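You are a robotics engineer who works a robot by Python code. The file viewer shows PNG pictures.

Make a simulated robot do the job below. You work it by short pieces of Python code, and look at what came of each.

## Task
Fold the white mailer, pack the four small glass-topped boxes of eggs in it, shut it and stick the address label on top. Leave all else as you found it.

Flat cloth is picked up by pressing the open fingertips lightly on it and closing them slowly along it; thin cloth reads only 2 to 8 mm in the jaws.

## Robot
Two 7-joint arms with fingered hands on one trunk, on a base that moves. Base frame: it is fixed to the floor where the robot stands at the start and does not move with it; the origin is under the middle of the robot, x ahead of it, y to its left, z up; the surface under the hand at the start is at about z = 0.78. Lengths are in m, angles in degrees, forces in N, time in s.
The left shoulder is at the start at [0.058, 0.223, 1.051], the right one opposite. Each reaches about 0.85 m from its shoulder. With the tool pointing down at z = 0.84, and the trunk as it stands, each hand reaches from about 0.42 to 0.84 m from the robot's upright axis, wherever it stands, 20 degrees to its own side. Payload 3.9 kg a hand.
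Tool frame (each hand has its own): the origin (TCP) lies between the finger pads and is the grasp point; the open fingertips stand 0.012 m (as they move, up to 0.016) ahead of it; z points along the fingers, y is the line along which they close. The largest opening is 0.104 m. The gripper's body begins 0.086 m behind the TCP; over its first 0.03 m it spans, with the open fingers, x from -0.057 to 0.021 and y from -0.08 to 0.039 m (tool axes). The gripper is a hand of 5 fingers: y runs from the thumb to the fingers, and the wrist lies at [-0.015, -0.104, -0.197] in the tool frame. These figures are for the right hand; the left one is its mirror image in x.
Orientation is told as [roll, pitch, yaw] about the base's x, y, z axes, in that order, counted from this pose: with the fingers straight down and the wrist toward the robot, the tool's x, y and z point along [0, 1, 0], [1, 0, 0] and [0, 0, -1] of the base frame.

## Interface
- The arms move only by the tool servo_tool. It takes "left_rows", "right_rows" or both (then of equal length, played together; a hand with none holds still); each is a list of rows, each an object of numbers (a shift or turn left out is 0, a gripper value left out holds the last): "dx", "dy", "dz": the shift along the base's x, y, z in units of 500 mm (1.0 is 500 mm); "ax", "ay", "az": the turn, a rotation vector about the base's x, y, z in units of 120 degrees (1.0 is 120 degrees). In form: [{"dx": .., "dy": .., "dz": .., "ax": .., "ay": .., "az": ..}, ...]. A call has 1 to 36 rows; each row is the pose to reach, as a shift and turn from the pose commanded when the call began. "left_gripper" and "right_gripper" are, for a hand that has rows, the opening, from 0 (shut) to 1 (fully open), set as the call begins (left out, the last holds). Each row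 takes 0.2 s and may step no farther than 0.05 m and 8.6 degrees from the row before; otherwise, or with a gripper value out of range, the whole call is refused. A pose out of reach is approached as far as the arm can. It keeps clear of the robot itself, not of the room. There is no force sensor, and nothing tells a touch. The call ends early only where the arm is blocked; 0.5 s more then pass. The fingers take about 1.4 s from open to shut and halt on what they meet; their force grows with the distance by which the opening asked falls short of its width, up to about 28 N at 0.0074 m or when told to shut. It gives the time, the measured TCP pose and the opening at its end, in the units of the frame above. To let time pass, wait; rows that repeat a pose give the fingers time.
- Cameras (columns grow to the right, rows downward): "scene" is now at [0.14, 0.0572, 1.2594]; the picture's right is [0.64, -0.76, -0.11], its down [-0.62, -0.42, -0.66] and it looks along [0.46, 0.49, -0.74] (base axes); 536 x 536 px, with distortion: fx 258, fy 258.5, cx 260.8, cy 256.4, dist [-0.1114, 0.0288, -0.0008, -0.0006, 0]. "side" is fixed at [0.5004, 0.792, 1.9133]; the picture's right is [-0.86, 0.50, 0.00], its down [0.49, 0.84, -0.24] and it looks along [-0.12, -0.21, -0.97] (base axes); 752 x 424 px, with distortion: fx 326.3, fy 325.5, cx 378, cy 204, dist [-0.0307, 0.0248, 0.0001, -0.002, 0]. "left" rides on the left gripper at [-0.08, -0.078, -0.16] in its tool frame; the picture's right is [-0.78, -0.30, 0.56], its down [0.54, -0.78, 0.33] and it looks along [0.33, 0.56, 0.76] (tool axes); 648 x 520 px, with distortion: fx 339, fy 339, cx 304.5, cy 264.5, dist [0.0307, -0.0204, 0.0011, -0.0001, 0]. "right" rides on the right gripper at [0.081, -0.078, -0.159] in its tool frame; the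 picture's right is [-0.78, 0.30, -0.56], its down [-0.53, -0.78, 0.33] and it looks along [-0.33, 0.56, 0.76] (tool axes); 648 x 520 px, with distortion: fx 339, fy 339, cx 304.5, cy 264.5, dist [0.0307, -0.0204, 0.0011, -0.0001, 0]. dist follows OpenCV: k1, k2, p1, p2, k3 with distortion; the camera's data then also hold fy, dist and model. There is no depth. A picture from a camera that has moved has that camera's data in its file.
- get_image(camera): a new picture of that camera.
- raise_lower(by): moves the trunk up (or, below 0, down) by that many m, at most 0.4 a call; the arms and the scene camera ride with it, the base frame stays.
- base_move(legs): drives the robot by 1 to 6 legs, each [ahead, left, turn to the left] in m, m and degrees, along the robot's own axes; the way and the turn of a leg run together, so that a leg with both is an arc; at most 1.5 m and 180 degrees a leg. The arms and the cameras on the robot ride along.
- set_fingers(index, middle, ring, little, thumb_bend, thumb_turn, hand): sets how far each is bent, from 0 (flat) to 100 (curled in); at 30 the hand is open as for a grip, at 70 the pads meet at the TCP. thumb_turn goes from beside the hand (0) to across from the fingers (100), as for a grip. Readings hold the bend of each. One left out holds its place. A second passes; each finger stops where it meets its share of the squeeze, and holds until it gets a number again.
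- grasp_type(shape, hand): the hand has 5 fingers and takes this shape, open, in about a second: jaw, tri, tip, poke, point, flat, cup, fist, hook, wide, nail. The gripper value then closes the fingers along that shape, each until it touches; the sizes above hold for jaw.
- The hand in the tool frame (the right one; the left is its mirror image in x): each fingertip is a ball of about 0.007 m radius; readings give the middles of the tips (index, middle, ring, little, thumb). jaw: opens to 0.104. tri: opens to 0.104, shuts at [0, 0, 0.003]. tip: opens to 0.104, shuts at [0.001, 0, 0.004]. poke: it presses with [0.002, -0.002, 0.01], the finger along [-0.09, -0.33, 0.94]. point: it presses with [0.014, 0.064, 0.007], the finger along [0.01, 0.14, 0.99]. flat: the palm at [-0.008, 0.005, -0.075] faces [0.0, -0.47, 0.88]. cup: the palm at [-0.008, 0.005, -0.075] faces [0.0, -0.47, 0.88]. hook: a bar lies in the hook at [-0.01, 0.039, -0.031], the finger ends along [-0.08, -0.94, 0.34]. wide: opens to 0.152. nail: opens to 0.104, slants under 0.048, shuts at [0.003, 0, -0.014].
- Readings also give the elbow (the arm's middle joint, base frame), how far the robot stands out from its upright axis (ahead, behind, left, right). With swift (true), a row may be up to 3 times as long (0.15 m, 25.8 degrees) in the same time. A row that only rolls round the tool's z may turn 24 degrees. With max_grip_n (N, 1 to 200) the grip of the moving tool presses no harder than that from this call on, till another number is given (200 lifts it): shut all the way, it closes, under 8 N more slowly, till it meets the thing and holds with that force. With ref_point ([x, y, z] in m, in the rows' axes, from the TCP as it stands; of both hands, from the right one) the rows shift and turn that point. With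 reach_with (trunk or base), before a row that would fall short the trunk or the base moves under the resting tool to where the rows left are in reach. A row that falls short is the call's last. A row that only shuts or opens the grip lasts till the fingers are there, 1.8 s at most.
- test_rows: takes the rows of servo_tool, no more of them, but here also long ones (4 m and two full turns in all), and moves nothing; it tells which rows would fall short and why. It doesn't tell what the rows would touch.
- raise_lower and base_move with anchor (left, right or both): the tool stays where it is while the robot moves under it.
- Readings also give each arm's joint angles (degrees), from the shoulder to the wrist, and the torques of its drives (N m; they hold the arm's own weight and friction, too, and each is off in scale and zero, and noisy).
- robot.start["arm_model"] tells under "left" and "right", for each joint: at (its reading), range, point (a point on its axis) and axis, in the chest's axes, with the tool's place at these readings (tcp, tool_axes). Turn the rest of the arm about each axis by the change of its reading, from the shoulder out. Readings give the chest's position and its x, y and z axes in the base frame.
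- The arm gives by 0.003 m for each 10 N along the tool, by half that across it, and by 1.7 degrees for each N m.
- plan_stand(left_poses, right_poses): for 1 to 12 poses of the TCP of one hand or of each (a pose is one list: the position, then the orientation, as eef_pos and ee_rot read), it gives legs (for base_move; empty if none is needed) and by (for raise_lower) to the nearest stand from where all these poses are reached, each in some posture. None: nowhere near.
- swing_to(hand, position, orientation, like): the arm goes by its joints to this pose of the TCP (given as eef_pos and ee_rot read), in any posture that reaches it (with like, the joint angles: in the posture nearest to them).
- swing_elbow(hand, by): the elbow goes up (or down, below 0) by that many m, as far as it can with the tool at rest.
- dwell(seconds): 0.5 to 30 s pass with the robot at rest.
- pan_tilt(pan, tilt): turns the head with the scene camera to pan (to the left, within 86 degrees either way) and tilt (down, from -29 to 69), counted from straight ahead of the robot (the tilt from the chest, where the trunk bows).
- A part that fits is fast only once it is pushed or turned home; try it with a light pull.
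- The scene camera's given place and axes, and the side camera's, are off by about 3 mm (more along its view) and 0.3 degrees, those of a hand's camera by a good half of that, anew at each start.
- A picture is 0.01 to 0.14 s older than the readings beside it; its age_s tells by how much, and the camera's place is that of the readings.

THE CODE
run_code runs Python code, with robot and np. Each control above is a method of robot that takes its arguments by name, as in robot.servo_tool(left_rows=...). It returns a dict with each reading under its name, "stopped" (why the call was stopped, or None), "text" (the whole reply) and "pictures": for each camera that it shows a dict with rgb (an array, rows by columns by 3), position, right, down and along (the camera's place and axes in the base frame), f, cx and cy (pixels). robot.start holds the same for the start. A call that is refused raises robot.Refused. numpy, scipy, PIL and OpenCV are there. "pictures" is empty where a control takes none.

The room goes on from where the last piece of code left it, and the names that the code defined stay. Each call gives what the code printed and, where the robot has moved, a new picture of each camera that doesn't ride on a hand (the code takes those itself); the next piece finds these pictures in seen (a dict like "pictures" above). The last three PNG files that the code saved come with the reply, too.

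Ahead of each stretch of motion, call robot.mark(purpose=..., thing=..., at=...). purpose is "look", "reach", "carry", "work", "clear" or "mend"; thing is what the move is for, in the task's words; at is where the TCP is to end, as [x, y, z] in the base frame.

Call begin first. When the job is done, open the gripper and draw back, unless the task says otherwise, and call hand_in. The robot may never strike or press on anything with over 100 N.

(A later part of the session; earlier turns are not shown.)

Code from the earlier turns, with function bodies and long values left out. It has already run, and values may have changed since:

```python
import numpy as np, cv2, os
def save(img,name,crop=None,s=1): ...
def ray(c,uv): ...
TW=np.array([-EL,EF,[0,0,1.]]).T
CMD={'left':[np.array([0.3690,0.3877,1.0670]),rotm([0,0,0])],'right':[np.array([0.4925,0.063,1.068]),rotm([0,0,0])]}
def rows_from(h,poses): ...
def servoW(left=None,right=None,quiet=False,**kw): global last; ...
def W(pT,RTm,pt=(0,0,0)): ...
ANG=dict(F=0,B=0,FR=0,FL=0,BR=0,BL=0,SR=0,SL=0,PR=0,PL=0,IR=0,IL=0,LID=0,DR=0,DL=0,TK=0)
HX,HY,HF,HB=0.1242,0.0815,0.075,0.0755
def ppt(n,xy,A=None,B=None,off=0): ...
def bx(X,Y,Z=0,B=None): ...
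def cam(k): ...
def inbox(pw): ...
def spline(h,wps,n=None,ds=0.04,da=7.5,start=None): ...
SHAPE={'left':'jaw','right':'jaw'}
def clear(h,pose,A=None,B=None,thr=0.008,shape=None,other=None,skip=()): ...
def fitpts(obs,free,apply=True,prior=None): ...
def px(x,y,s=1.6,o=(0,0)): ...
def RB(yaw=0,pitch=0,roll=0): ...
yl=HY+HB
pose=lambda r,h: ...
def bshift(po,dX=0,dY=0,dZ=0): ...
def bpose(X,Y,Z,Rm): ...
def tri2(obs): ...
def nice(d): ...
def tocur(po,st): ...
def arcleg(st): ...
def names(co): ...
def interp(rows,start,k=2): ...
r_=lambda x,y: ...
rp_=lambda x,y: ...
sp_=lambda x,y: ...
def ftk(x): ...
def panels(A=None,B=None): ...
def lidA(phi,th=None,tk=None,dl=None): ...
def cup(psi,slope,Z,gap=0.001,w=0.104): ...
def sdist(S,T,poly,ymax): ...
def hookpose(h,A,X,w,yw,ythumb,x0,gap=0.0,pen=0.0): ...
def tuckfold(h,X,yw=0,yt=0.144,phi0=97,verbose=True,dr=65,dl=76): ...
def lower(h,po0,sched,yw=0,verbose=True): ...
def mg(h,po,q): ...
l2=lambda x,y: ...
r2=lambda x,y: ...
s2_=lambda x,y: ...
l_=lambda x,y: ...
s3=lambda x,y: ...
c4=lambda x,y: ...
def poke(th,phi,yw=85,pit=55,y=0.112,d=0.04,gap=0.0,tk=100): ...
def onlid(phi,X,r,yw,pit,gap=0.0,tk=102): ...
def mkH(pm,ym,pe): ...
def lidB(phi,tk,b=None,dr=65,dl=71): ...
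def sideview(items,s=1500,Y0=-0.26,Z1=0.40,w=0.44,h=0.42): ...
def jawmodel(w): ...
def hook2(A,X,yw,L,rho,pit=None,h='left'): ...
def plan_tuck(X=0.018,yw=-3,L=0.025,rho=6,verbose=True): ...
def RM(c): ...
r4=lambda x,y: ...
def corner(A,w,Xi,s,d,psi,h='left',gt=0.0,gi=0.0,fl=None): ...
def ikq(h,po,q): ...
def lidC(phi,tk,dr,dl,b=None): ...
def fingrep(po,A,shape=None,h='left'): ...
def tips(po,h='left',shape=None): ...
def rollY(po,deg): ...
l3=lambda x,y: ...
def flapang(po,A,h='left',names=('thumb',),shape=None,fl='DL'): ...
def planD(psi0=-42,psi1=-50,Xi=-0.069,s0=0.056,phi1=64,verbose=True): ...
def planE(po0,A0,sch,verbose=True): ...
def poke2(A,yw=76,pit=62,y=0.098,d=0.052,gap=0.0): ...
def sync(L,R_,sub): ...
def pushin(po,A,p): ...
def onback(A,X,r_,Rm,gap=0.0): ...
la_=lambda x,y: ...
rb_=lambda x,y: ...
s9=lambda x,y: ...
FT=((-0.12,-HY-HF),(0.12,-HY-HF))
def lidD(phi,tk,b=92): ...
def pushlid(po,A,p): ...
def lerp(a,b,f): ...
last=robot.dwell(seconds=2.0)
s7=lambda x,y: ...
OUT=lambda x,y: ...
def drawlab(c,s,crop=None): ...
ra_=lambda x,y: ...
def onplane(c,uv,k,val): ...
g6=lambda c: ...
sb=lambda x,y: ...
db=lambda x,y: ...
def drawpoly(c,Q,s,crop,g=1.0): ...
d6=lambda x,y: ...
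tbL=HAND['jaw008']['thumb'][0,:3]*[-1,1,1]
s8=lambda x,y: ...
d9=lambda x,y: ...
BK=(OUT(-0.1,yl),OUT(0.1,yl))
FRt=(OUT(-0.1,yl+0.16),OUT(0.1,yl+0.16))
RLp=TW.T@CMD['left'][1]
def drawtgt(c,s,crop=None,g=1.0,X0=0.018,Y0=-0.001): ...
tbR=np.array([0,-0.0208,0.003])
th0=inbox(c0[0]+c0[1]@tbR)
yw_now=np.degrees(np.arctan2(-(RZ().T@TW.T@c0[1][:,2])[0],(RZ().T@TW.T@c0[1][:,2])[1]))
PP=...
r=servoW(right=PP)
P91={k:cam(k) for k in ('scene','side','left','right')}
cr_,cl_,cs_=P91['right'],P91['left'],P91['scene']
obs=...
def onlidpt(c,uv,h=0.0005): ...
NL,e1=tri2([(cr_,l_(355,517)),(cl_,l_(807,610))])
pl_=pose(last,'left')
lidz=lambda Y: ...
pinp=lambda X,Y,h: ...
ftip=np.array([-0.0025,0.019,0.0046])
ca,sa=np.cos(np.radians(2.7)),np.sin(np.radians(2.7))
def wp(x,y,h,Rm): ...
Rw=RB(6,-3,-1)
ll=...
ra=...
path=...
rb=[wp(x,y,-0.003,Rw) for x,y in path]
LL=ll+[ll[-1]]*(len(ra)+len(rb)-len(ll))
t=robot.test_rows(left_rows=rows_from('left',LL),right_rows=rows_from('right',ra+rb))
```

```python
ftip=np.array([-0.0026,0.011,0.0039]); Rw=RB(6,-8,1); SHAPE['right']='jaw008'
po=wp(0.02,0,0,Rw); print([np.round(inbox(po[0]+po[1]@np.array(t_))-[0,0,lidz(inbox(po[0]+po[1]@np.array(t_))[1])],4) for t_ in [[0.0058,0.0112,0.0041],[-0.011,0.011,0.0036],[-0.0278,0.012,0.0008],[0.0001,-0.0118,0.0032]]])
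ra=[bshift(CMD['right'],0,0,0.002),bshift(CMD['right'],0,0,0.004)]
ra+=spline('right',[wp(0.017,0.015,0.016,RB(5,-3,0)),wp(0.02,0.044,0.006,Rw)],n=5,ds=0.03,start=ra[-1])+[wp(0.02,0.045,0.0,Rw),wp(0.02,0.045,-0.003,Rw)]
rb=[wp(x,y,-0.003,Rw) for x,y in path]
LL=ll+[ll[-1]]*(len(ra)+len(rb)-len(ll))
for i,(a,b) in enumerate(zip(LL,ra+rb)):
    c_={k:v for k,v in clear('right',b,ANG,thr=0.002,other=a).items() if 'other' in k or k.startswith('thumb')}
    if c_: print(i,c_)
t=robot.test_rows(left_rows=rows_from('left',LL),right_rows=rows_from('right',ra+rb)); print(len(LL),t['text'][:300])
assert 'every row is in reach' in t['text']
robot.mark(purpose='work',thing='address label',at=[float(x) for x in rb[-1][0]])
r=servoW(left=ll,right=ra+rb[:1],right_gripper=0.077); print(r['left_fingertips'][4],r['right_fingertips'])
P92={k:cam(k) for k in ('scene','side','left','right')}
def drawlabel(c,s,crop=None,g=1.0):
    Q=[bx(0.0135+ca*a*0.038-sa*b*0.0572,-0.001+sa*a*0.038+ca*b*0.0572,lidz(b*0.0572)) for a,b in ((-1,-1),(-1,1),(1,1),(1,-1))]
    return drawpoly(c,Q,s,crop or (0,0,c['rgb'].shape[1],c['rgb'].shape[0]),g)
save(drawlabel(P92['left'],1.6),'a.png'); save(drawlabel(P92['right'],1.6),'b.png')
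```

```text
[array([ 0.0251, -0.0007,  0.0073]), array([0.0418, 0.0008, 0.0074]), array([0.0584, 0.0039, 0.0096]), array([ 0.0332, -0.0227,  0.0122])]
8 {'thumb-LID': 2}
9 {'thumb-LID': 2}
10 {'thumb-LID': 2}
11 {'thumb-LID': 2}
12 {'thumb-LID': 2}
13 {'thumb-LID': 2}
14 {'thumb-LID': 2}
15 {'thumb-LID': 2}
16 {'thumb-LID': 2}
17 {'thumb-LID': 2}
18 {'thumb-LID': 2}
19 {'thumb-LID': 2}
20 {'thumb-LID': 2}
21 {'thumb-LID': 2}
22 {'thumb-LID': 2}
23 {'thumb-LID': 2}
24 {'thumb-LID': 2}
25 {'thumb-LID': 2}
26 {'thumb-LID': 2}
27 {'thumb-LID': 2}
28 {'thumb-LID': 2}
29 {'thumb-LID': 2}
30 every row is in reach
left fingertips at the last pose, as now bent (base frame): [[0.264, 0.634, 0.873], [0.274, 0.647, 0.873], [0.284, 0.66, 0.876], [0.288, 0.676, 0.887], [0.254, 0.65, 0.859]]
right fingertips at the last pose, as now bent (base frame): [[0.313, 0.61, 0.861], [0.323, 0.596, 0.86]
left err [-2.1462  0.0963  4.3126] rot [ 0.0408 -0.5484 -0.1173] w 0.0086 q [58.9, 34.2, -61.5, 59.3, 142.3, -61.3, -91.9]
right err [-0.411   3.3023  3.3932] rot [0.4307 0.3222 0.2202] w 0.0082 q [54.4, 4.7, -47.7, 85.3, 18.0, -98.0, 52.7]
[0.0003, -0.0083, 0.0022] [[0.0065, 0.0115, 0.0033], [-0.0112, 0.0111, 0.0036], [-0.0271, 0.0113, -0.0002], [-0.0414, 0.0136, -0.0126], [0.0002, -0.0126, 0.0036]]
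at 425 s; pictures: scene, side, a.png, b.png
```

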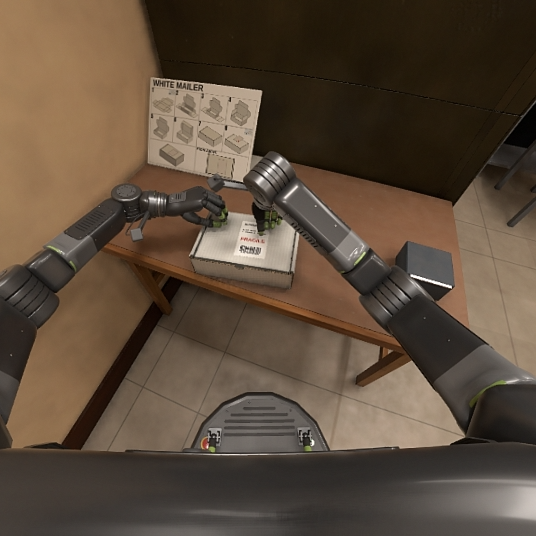

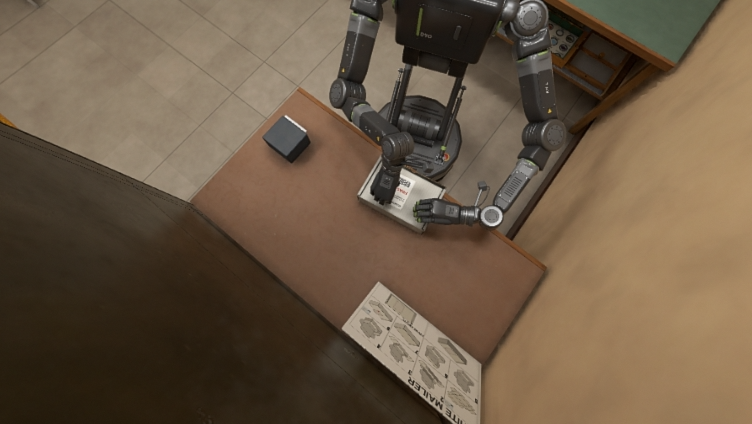

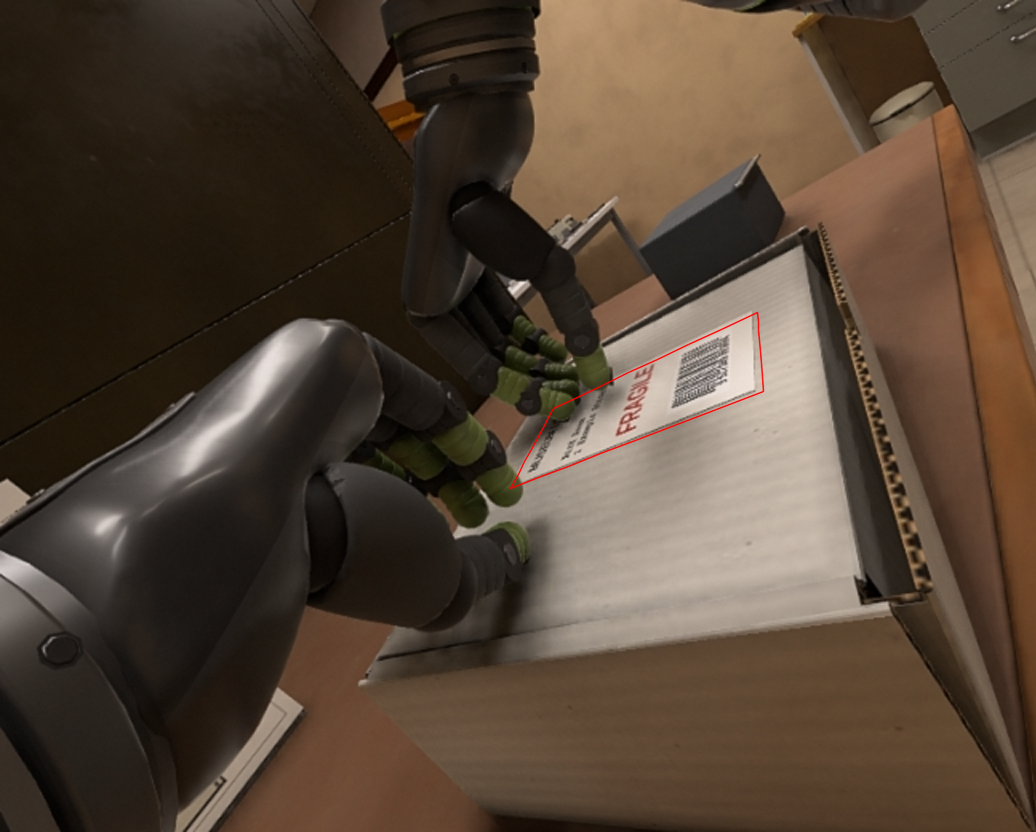

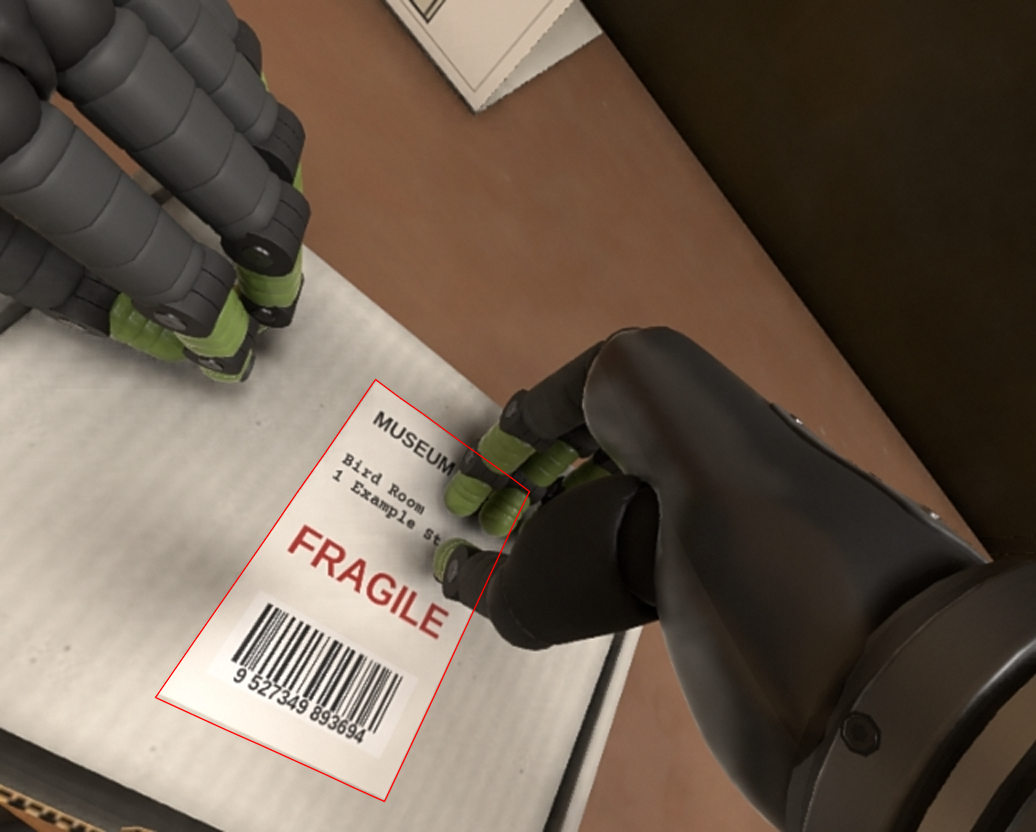

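```python
path2=[(0.02,y) for y in np.linspace(0.045,-0.042,9)[2:]]+[(0.019,-0.049),(0.008,-0.049),(-0.008,-0.049),(-0.020,-0.048)]+[(-0.021,y) for y in np.linspace(-0.040,0.048,9)]
rb=[wp(x,y,-0.003,Rw) for x,y in path2]
robot.mark(purpose='work',thing='address label',at=[float(x) for x in rb[-1][0]])
r=servoW(right=rb); print(r['left_fingertips'][4],r['right_fingertips'])
P93={k:cam(k) for k in ('scene','side','left','right')}
save(P93['left'],'a.png',s=1.6); save(drawlabel(P93['right'],1.6),'b.png'); save(P93['left'],'c.png',crop=(300,130,600,400),s=4)
```

```text
right err [-0.2643 -0.7777  4.3676] rot [0.1407 0.2438 0.4197] w 0.008 q [67.1, 4.4, -64.3, 75.1, 32.1, -90.0, 63.6]
[-0.0002, -0.0113, 0.0034] [[0.0064, 0.0119, 0.0043], [-0.0116, 0.011, 0.0052], [-0.0271, 0.0113, -0.0002], [-0.0414, 0.0136, -0.0126], [0.0002, -0.0126, 0.0036]]
at 429 s; pictures: scene, side, a.png, b.png, c.png
```

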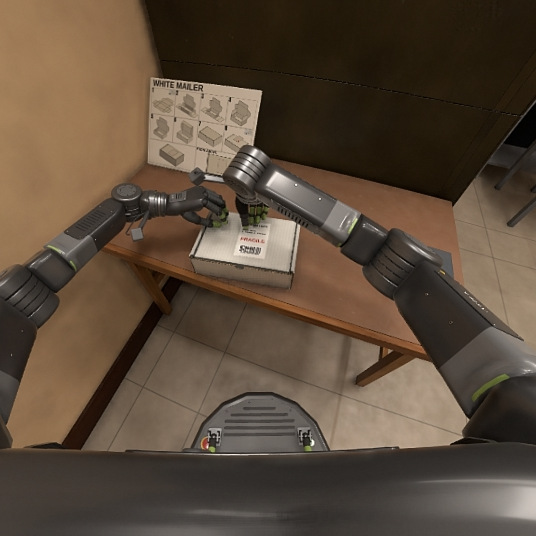

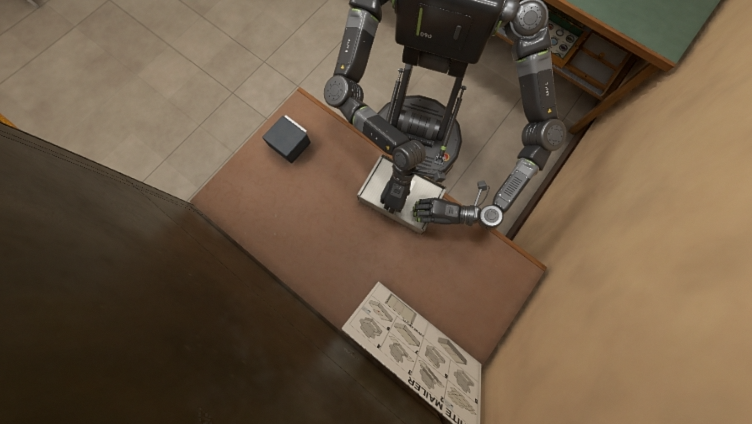

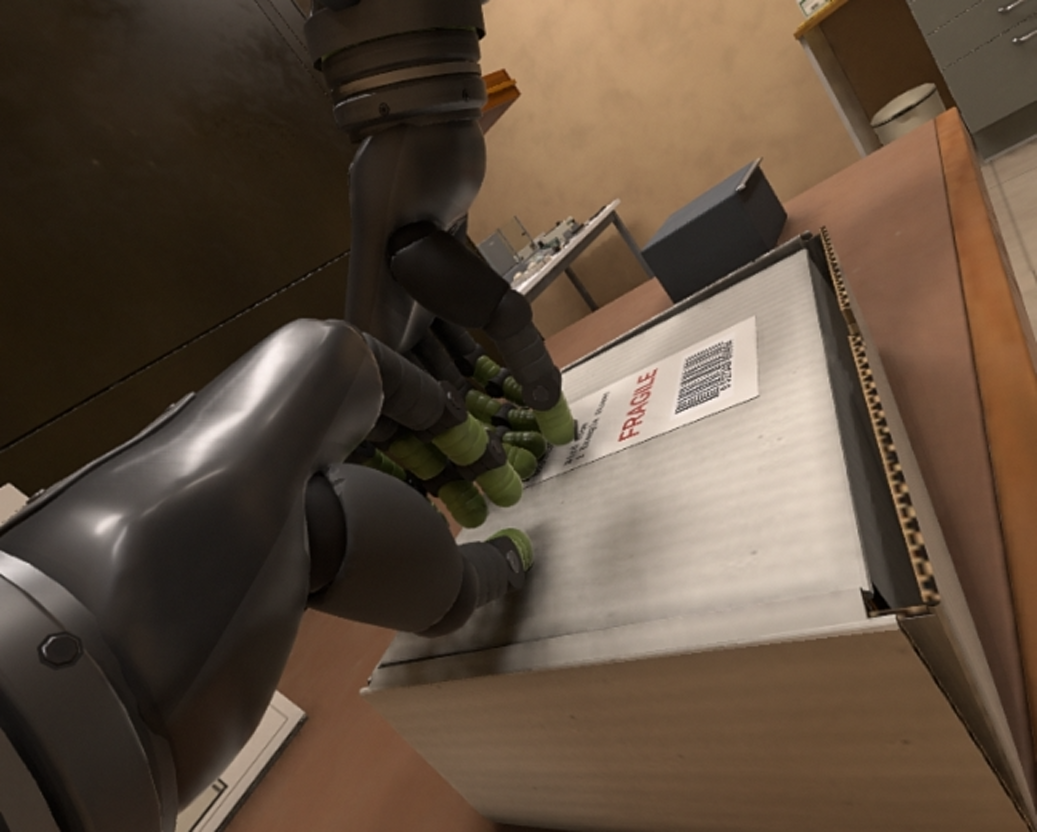

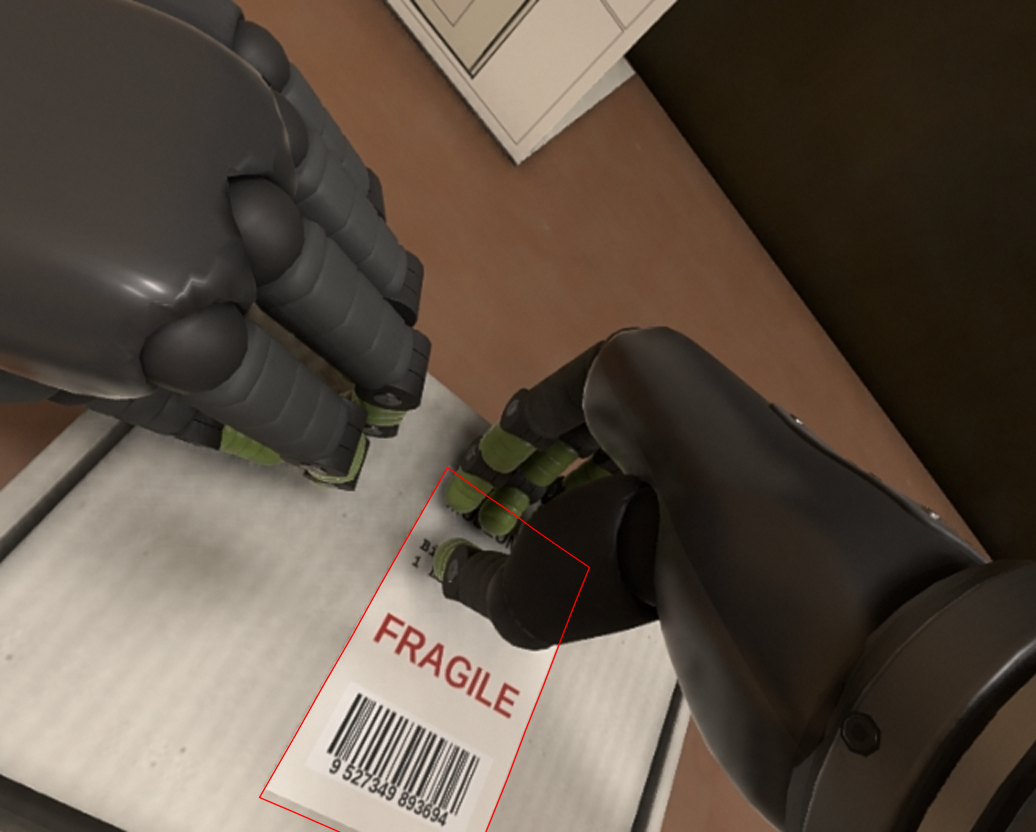

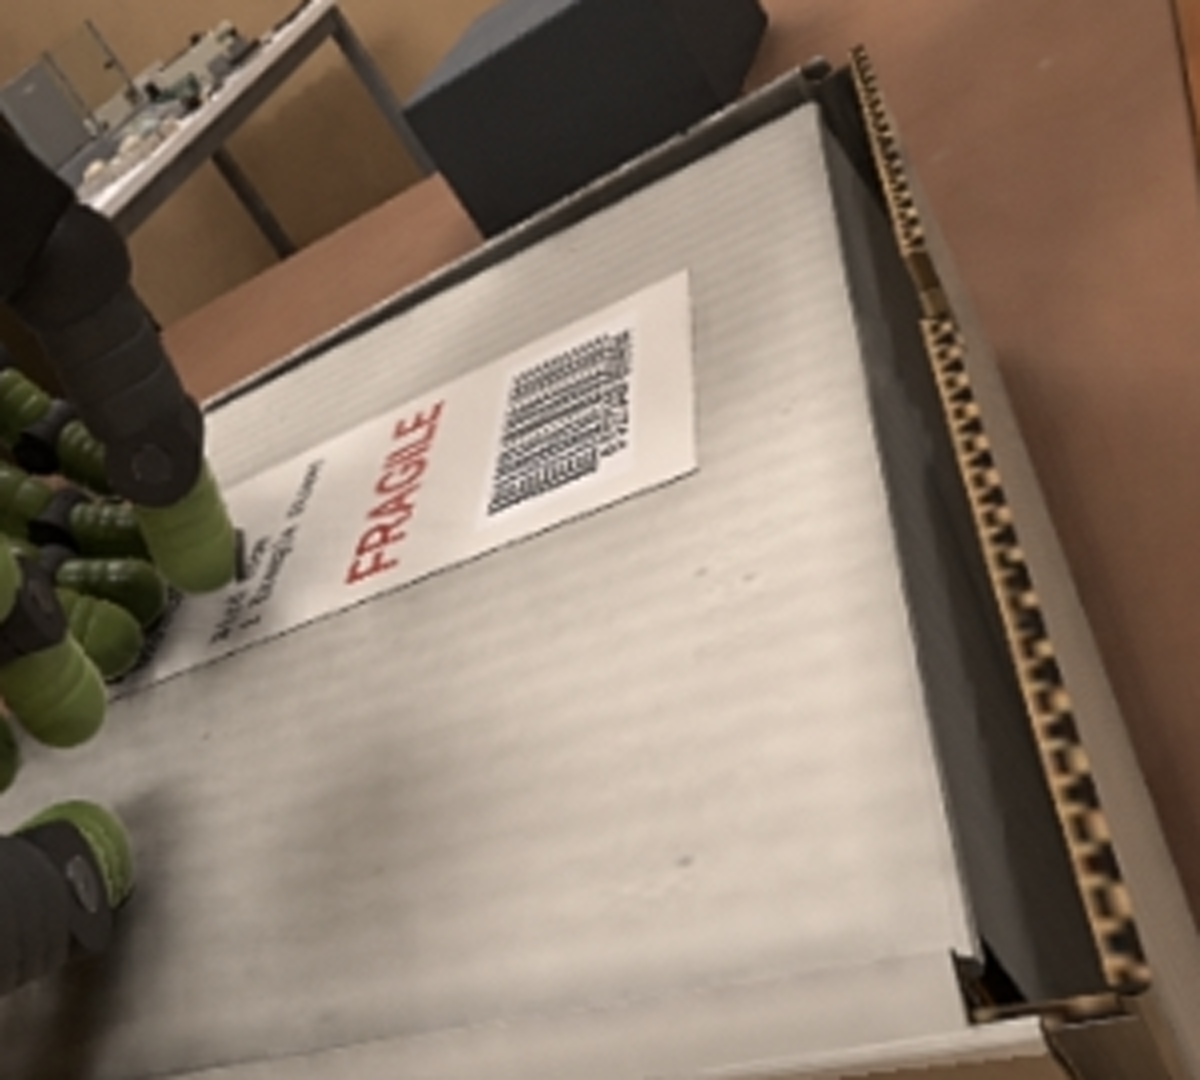

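```python
cl0,cr0=CMD['left'],CMD['right']
l1=[bshift(cl0,0,0,0.010),bshift(cl0,-0.008,-0.002,0.030),bshift(cl0,-0.028,-0.008,0.058)]
r1=[bshift(cr0,0,0,0.008),bshift(cr0,0.006,-0.004,0.028),W(bx(*(inbox(cr0[0])+[0.028,-0.014,0.054])),RB(9,-2,1))]
lend=bpose(-0.21,-0.07,0.22,RB(-55,38,0)); rend=bpose(0.21,-0.09,0.23,RB(35,25,0))
l2=spline('left',[lend],n=6,ds=0.04,start=l1[-1]); r2=spline('right',[rend],n=6,ds=0.04,start=r1[-1])
n_=max(len(l2),len(r2)); l2+=[l2[-1]]*(n_-len(l2)); r2+=[r2[-1]]*(n_-len(r2))
for a,b in zip(l2,r2):
    c_=nice(clear('left',a,ANG,shape='jaw',thr=0.015,other=b)),nice(clear('right',b,ANG,shape='jaw',thr=0.015))
    if c_[0] or c_[1]: print(c_)
print('left wrist T',np.round((lend[0]+lend[1]@np.array([0.015,-0.104,-0.197]))@TW,3))
t=robot.test_rows(left_rows=rows_from('left',l1+l2),right_rows=rows_from('right',r1+r2)); print(t['text'][:60])
assert 'every row is in reach' in t['text']
robot.mark(purpose='clear',thing='white mailer',at=[float(x) for x in rend[0]])
r=servoW(left=l1,right=r1,quiet=True)
P94={k:cam(k) for k in ('left','right')}
r=servoW(left=l2,right=r2,left_gripper=1.0,right_gripper=1.0); SHAPE['left']=SHAPE['right']='jaw'
P95={k:cam(k) for k in ('scene','side','left','right')}
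save(P94['left'],'a.png',s=1.8); save(P94['right'],'b.png',s=1.8); save(P95['scene'],'c.png',crop=(180,190,315,305),s=8)
```

```text
left wrist T [-0.779  0.236  1.093]
right hand would fall short: row 10 (row 10: joint 4 at its 
Traceback (most recent call last):
  File "code254", line 12, in <module>
    assert 'every row is in reach' in t['text']
           ^^^^^^^^^^^^^^^^^^^^^^^^^^^^^^^^^^^^
AssertionError
at 429 s; pictures: scene, side
```

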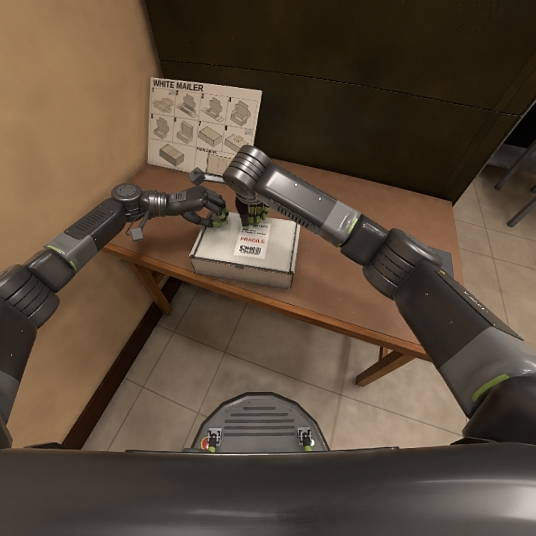

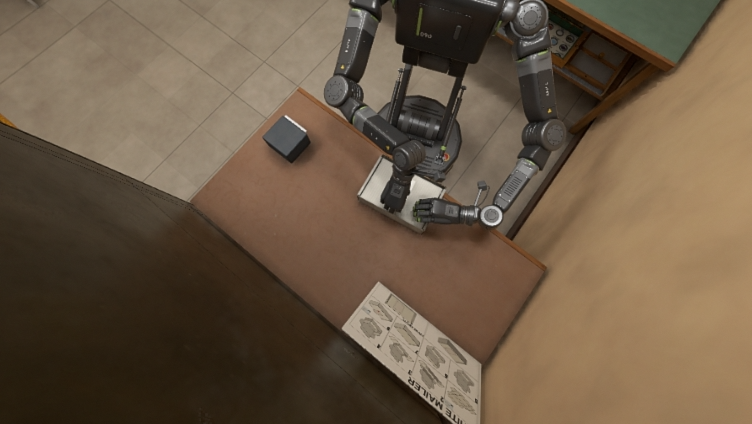

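```python
lend=bpose(-0.19,-0.045,0.21,RB(-58,38,0)); rend=bpose(0.21,-0.015,0.21,RB(35,18,0))
l2=spline('left',[lend],n=6,ds=0.04,start=l1[-1]); r2=spline('right',[rend],n=6,ds=0.04,start=r1[-1])
n_=max(len(l2),len(r2)); l2+=[l2[-1]]*(n_-len(l2)); r2+=[r2[-1]]*(n_-len(r2))
for a,b in zip(l2,r2):
    c_=nice(clear('left',a,ANG,shape='jaw',thr=0.015,other=b)),nice(clear('right',b,ANG,shape='jaw',thr=0.015))
    if c_[0] or c_[1]: print(c_)
t=robot.test_rows(left_rows=rows_from('left',l1+l2),right_rows=rows_from('right',r1+r2)); print(t['text'][:160])
assert 'every row is in reach' in t['text']
robot.mark(purpose='clear',thing='white mailer',at=[float(x) for x in rend[0]])
r=servoW(left=l1,right=r1,quiet=True)
P94={k:cam(k) for k in ('left','right')}
r=servoW(left=l2,right=r2,left_gripper=1.0,right_gripper=1.0); SHAPE['left']=SHAPE['right']='jaw'
P95={k:cam(k) for k in ('scene','side','left','right')}
save(P94['left'],'a.png',s=1.8); save(P94['right'],'b.png',s=1.8); save(P95['scene'],'c.png',crop=(180,190,315,305),s=8)
```

```text
every row is in reach
left fingertips at the last pose, as now bent (base frame): [[0.15, 0.699, 0.995], [0.158, 0.714, 0.995], [0.164, 0.729, 0.998], [0.165, 0
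left err [-1.9906 -0.3714  0.8   ] rot [ 0.0791 -0.3294  0.1237] w 0.0976 q [59.4, 62.1, -55.5, 86.7, 143.5, -52.8, -74.2]
right err [ 2.2367 -1.3373  2.5   ] rot [ 0.2042 -0.0667  0.1852] w 0.1013 q [56.2, 60.2, -48.4, 130.8, 46.7, -64.6, 42.0]
at 435 s; pictures: scene, side, a.png, b.png, c.png
```

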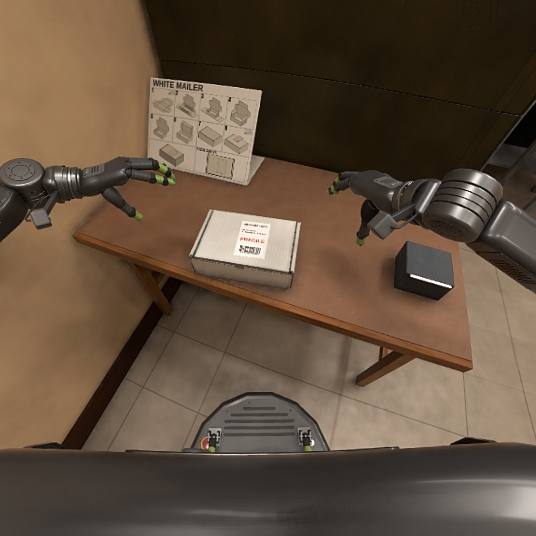

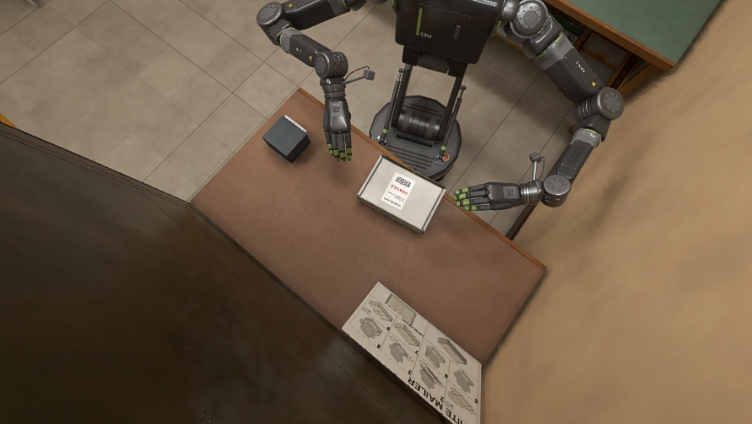

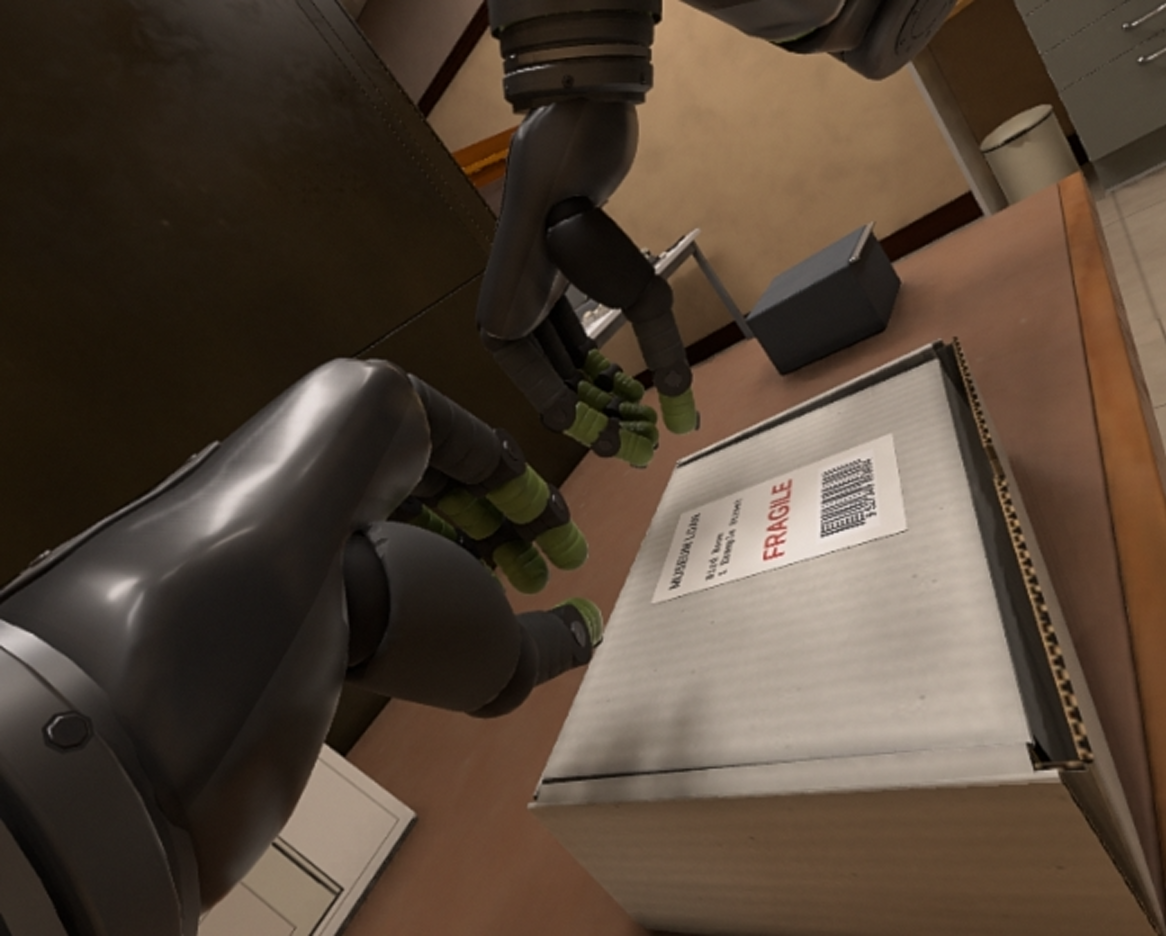

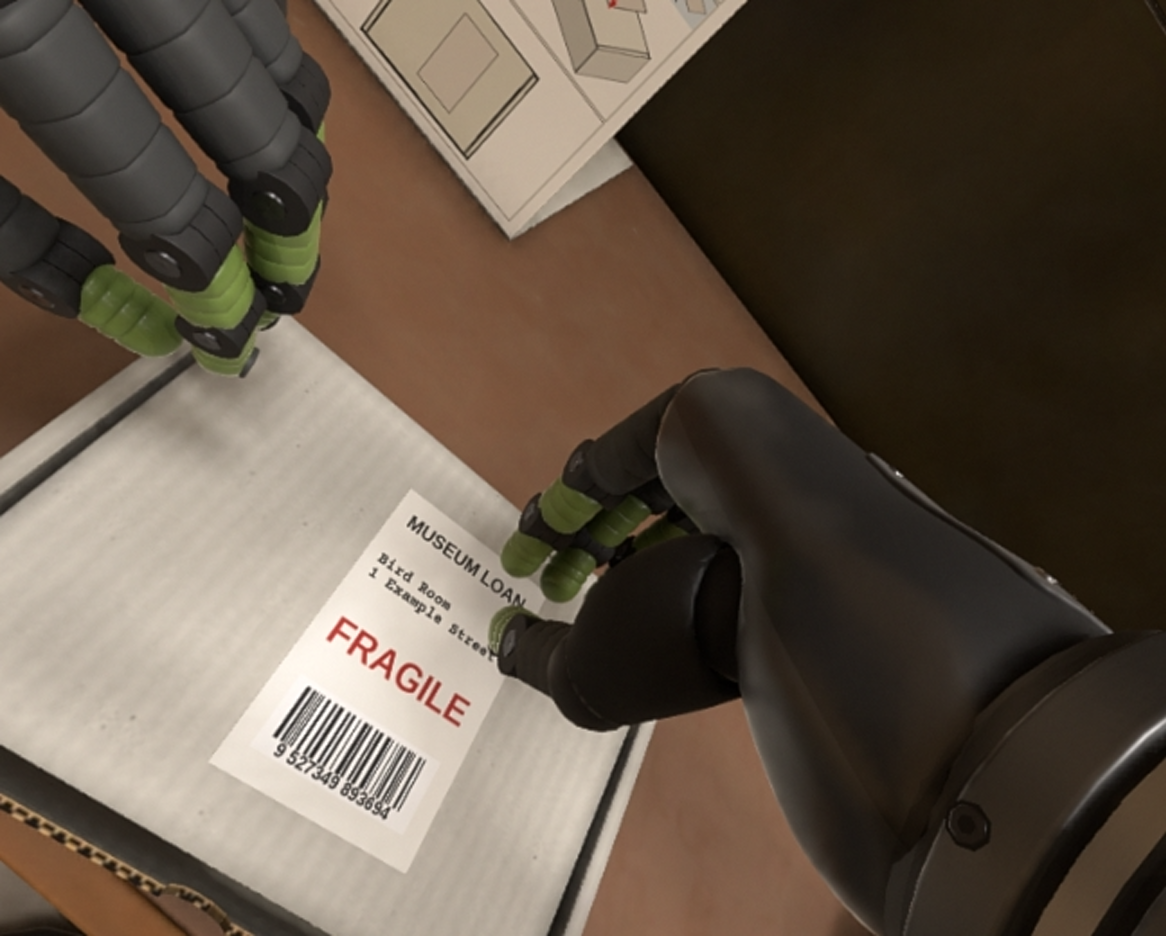

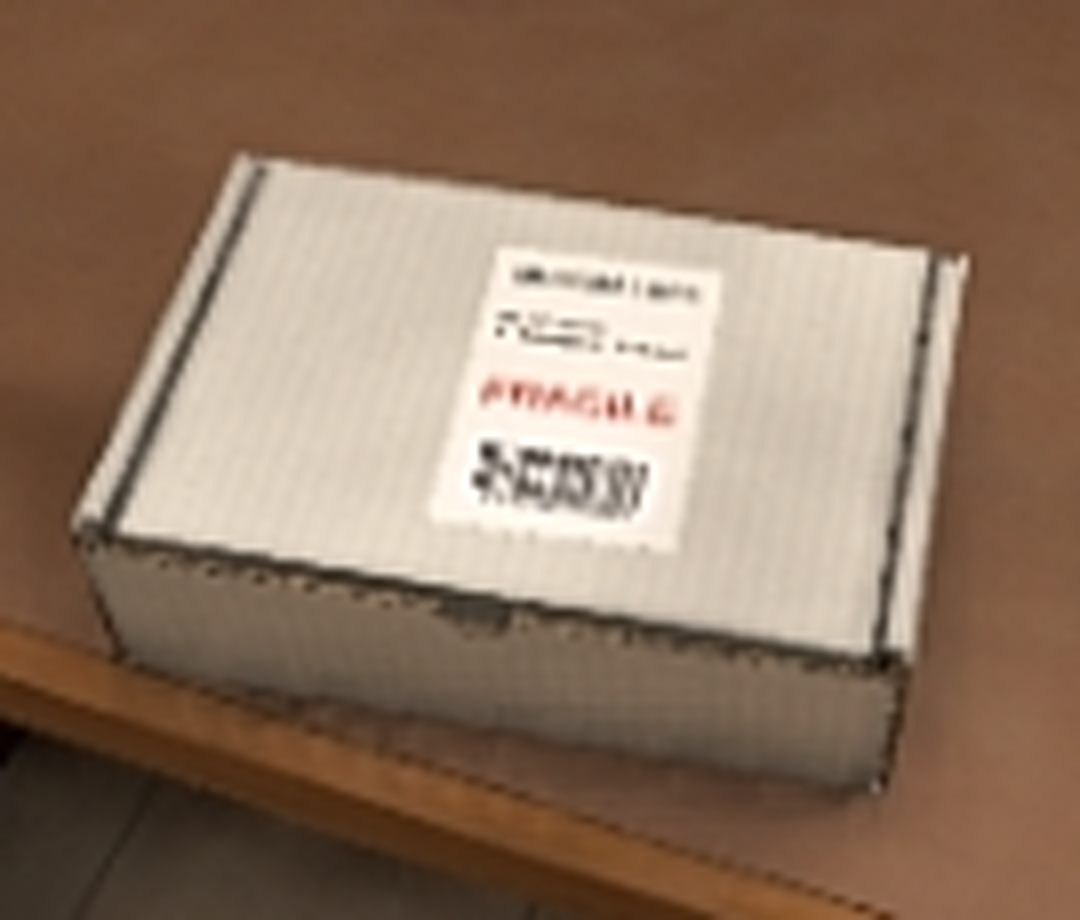

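```python
print('elbows',np.round(np.array(last['left_elbow'])@TW,3),np.round(np.array(last['right_elbow'])@TW,3))
last=robot.dwell(seconds=10)
P96={k:cam(k) for k in ('scene','side','left','right')}
for k in ('left','right'): print(k,np.abs(cv2.GaussianBlur(P96[k]['rgb'],(5,5),0).astype(float)-cv2.GaussianBlur(P95[k]['rgb'],(5,5),0)).mean())
save(P96['left'],'a.png',s=1.8); save(P96['right'],'b.png',s=1.8)
save(np.hstack([cv2.resize(P[k]['rgb'][y0:y0+200,x0:x0+200],None,fx=3.5,fy=3.5,interpolation=cv2.INTER_CUBIC) for P,k,x0,y0 in ((P95,'left',400,230),(P96,'left',400,230))]),'c.png')
```

```text
elbows [-0.744 -0.032  1.073] [0.192 0.329 1.061]
left 10.170018201962646
right 2.2437173551756886
at 448 s; pictures: scene, side, a.png, b.png, c.png
```

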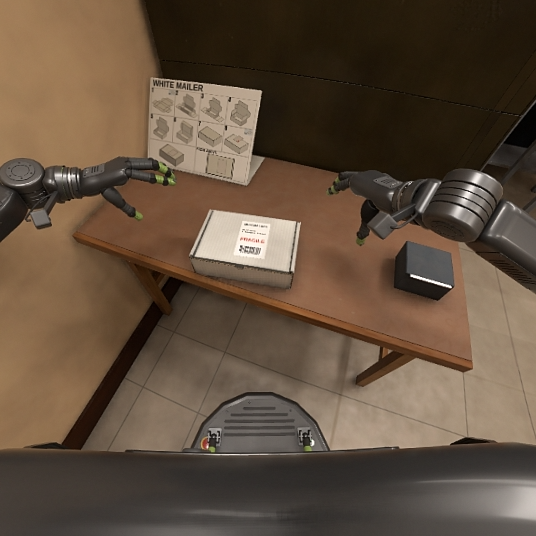

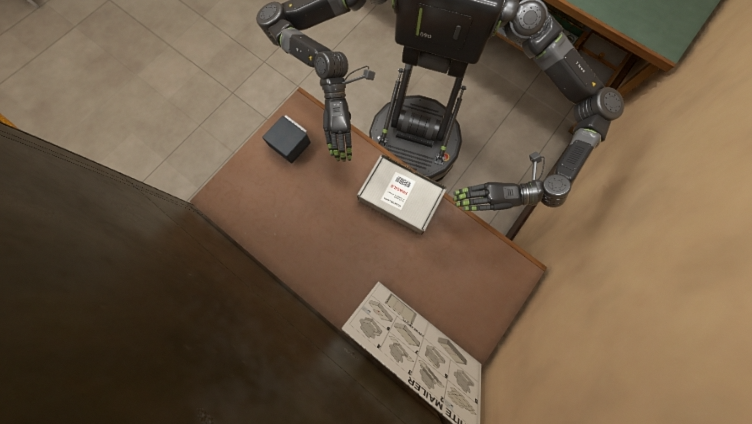

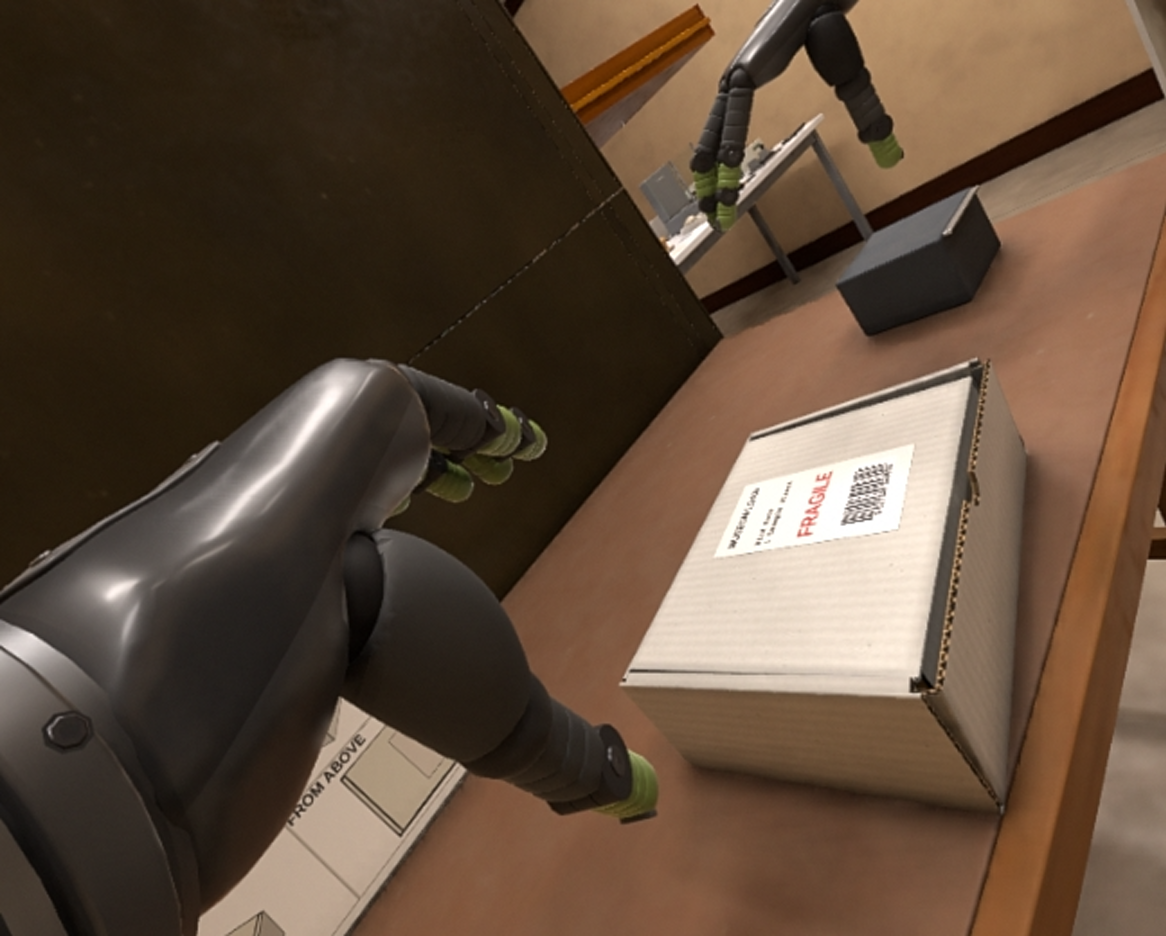

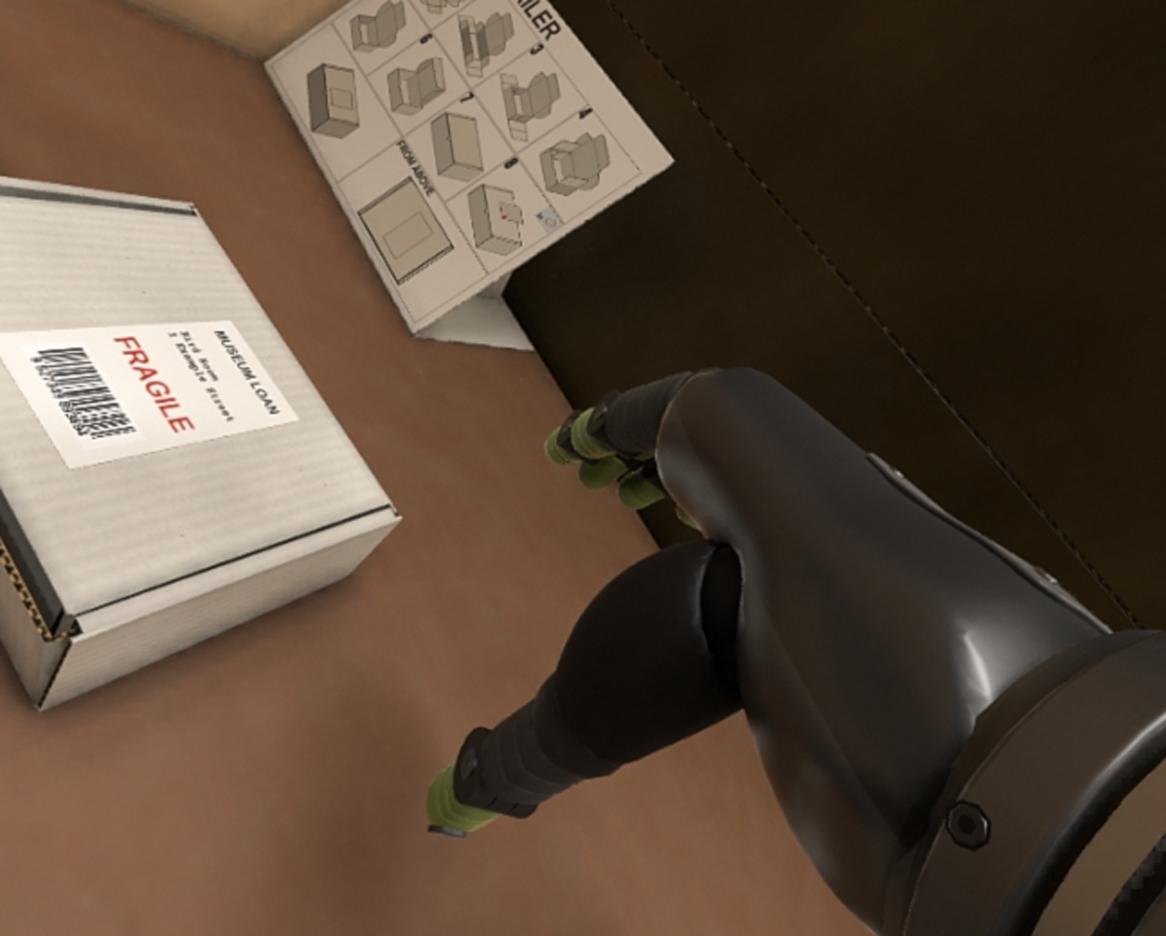

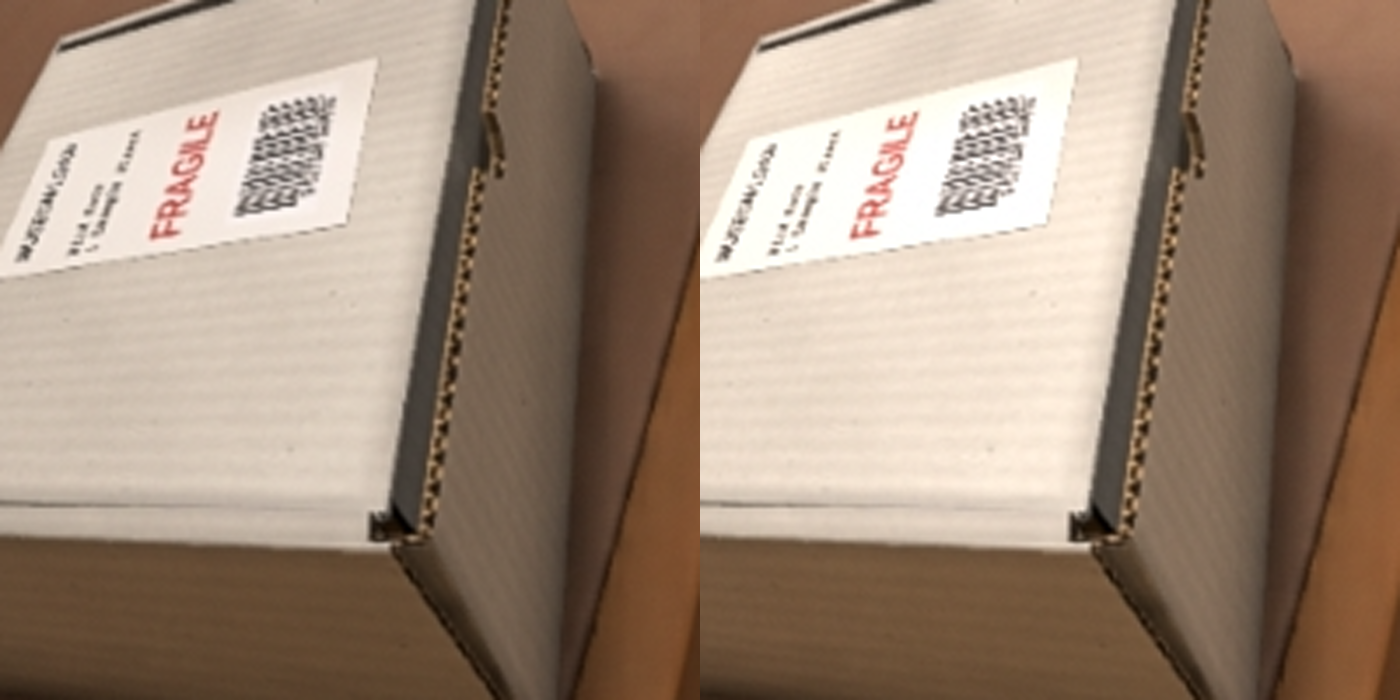

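```python
l18=lambda x,y:px(x,y,1.8); cl_,cr_=P96['left'],P96['right']
obs=[(cl_,l18(1001,812),'F',OUT(-0.1225,-HY)),(cl_,l18(938,692),'F',(-0.1225,-HY-HF)),(cl_,l18(987,360),'F',(0.1225,-HY-HF)),(cl_,l18(921,696),'SL',(-0.2017,-0.0828)),(cl_,l18(620,684),'SL',(-0.2017,0.0828)),(cl_,l18(752,439),'LID',OUT(0.1142,yl)),(cl_,l18(971,376),'LID',OUT(0.1142,yl+0.16)),(cl_,l18(935,590),'LID',*FRt),
     (cr_,l18(40,711),'F',OUT(0.1225,-HY)),(cr_,l18(50,637),'F',(0.1225,-HY-HF)),(cr_,l18(74,640),'SR',(0.2017,-0.0828)),(cr_,l18(402,517),'SR',(0.2017,0.0828)),(cr_,l18(66,613),'LID',OUT(0.1142,yl+0.16)),(cr_,l18(194,215),'LID',OUT(-0.1142,yl))]
fitpts(obs,['u','v','yaw','LID','F','B'],prior=[8,8,3,3,4,2]); print('phi',180-ANG['B']-ANG['LID'],'front-left corner',np.round(ppt('base',(-0.123,-0.083)),3))
for nm,c_,uv in (('FL',cr_,(232,321)),('FR',cr_,(299,419)),('NR',cr_,(72,469)),('NL',cl_,(897,530)),('NR',cl_,(914,445)),('FL',cl_,(715,558))): print(nm,np.round(onlidpt(c_,l18(*uv))[:2],4))
s0=robot.start['pictures']['side']['rgb']; s1=P96['side']['rgb']
save(np.vstack([cv2.resize(x[60:424,180:580],None,fx=1.6,fy=1.6) for x in (s0,s1)]),'a.png')
```

```text
{'u': -0.4255, 'v': 0.4691, 'yaw': 9.3916, 'LID': 89.9014, 'F': 85.4632, 'B': 91.7109} res [ 3.4 -2.7  0.4 -1.2  1.1 -0.  -1.7 -1.3 -1.1 -0.6 -1.6  0.8  2.  -1.3 -0.6 -3.4 -3.7  1.   0.6  0.9 -2.3  0.9 -1.3 -0.3 -0.3  2.7  0.1]
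phi -1.6123289570171977 front-left corner [-0.533  0.367  0.781]
FL [-0.0249  0.0551]
FR [0.0491 0.0568]
NR [ 0.0539 -0.0556]
NL [-0.0245 -0.0575]
NR [ 0.0501 -0.0552]
FL [-0.0273  0.0541]
at 448 s; pictures: a.png
```

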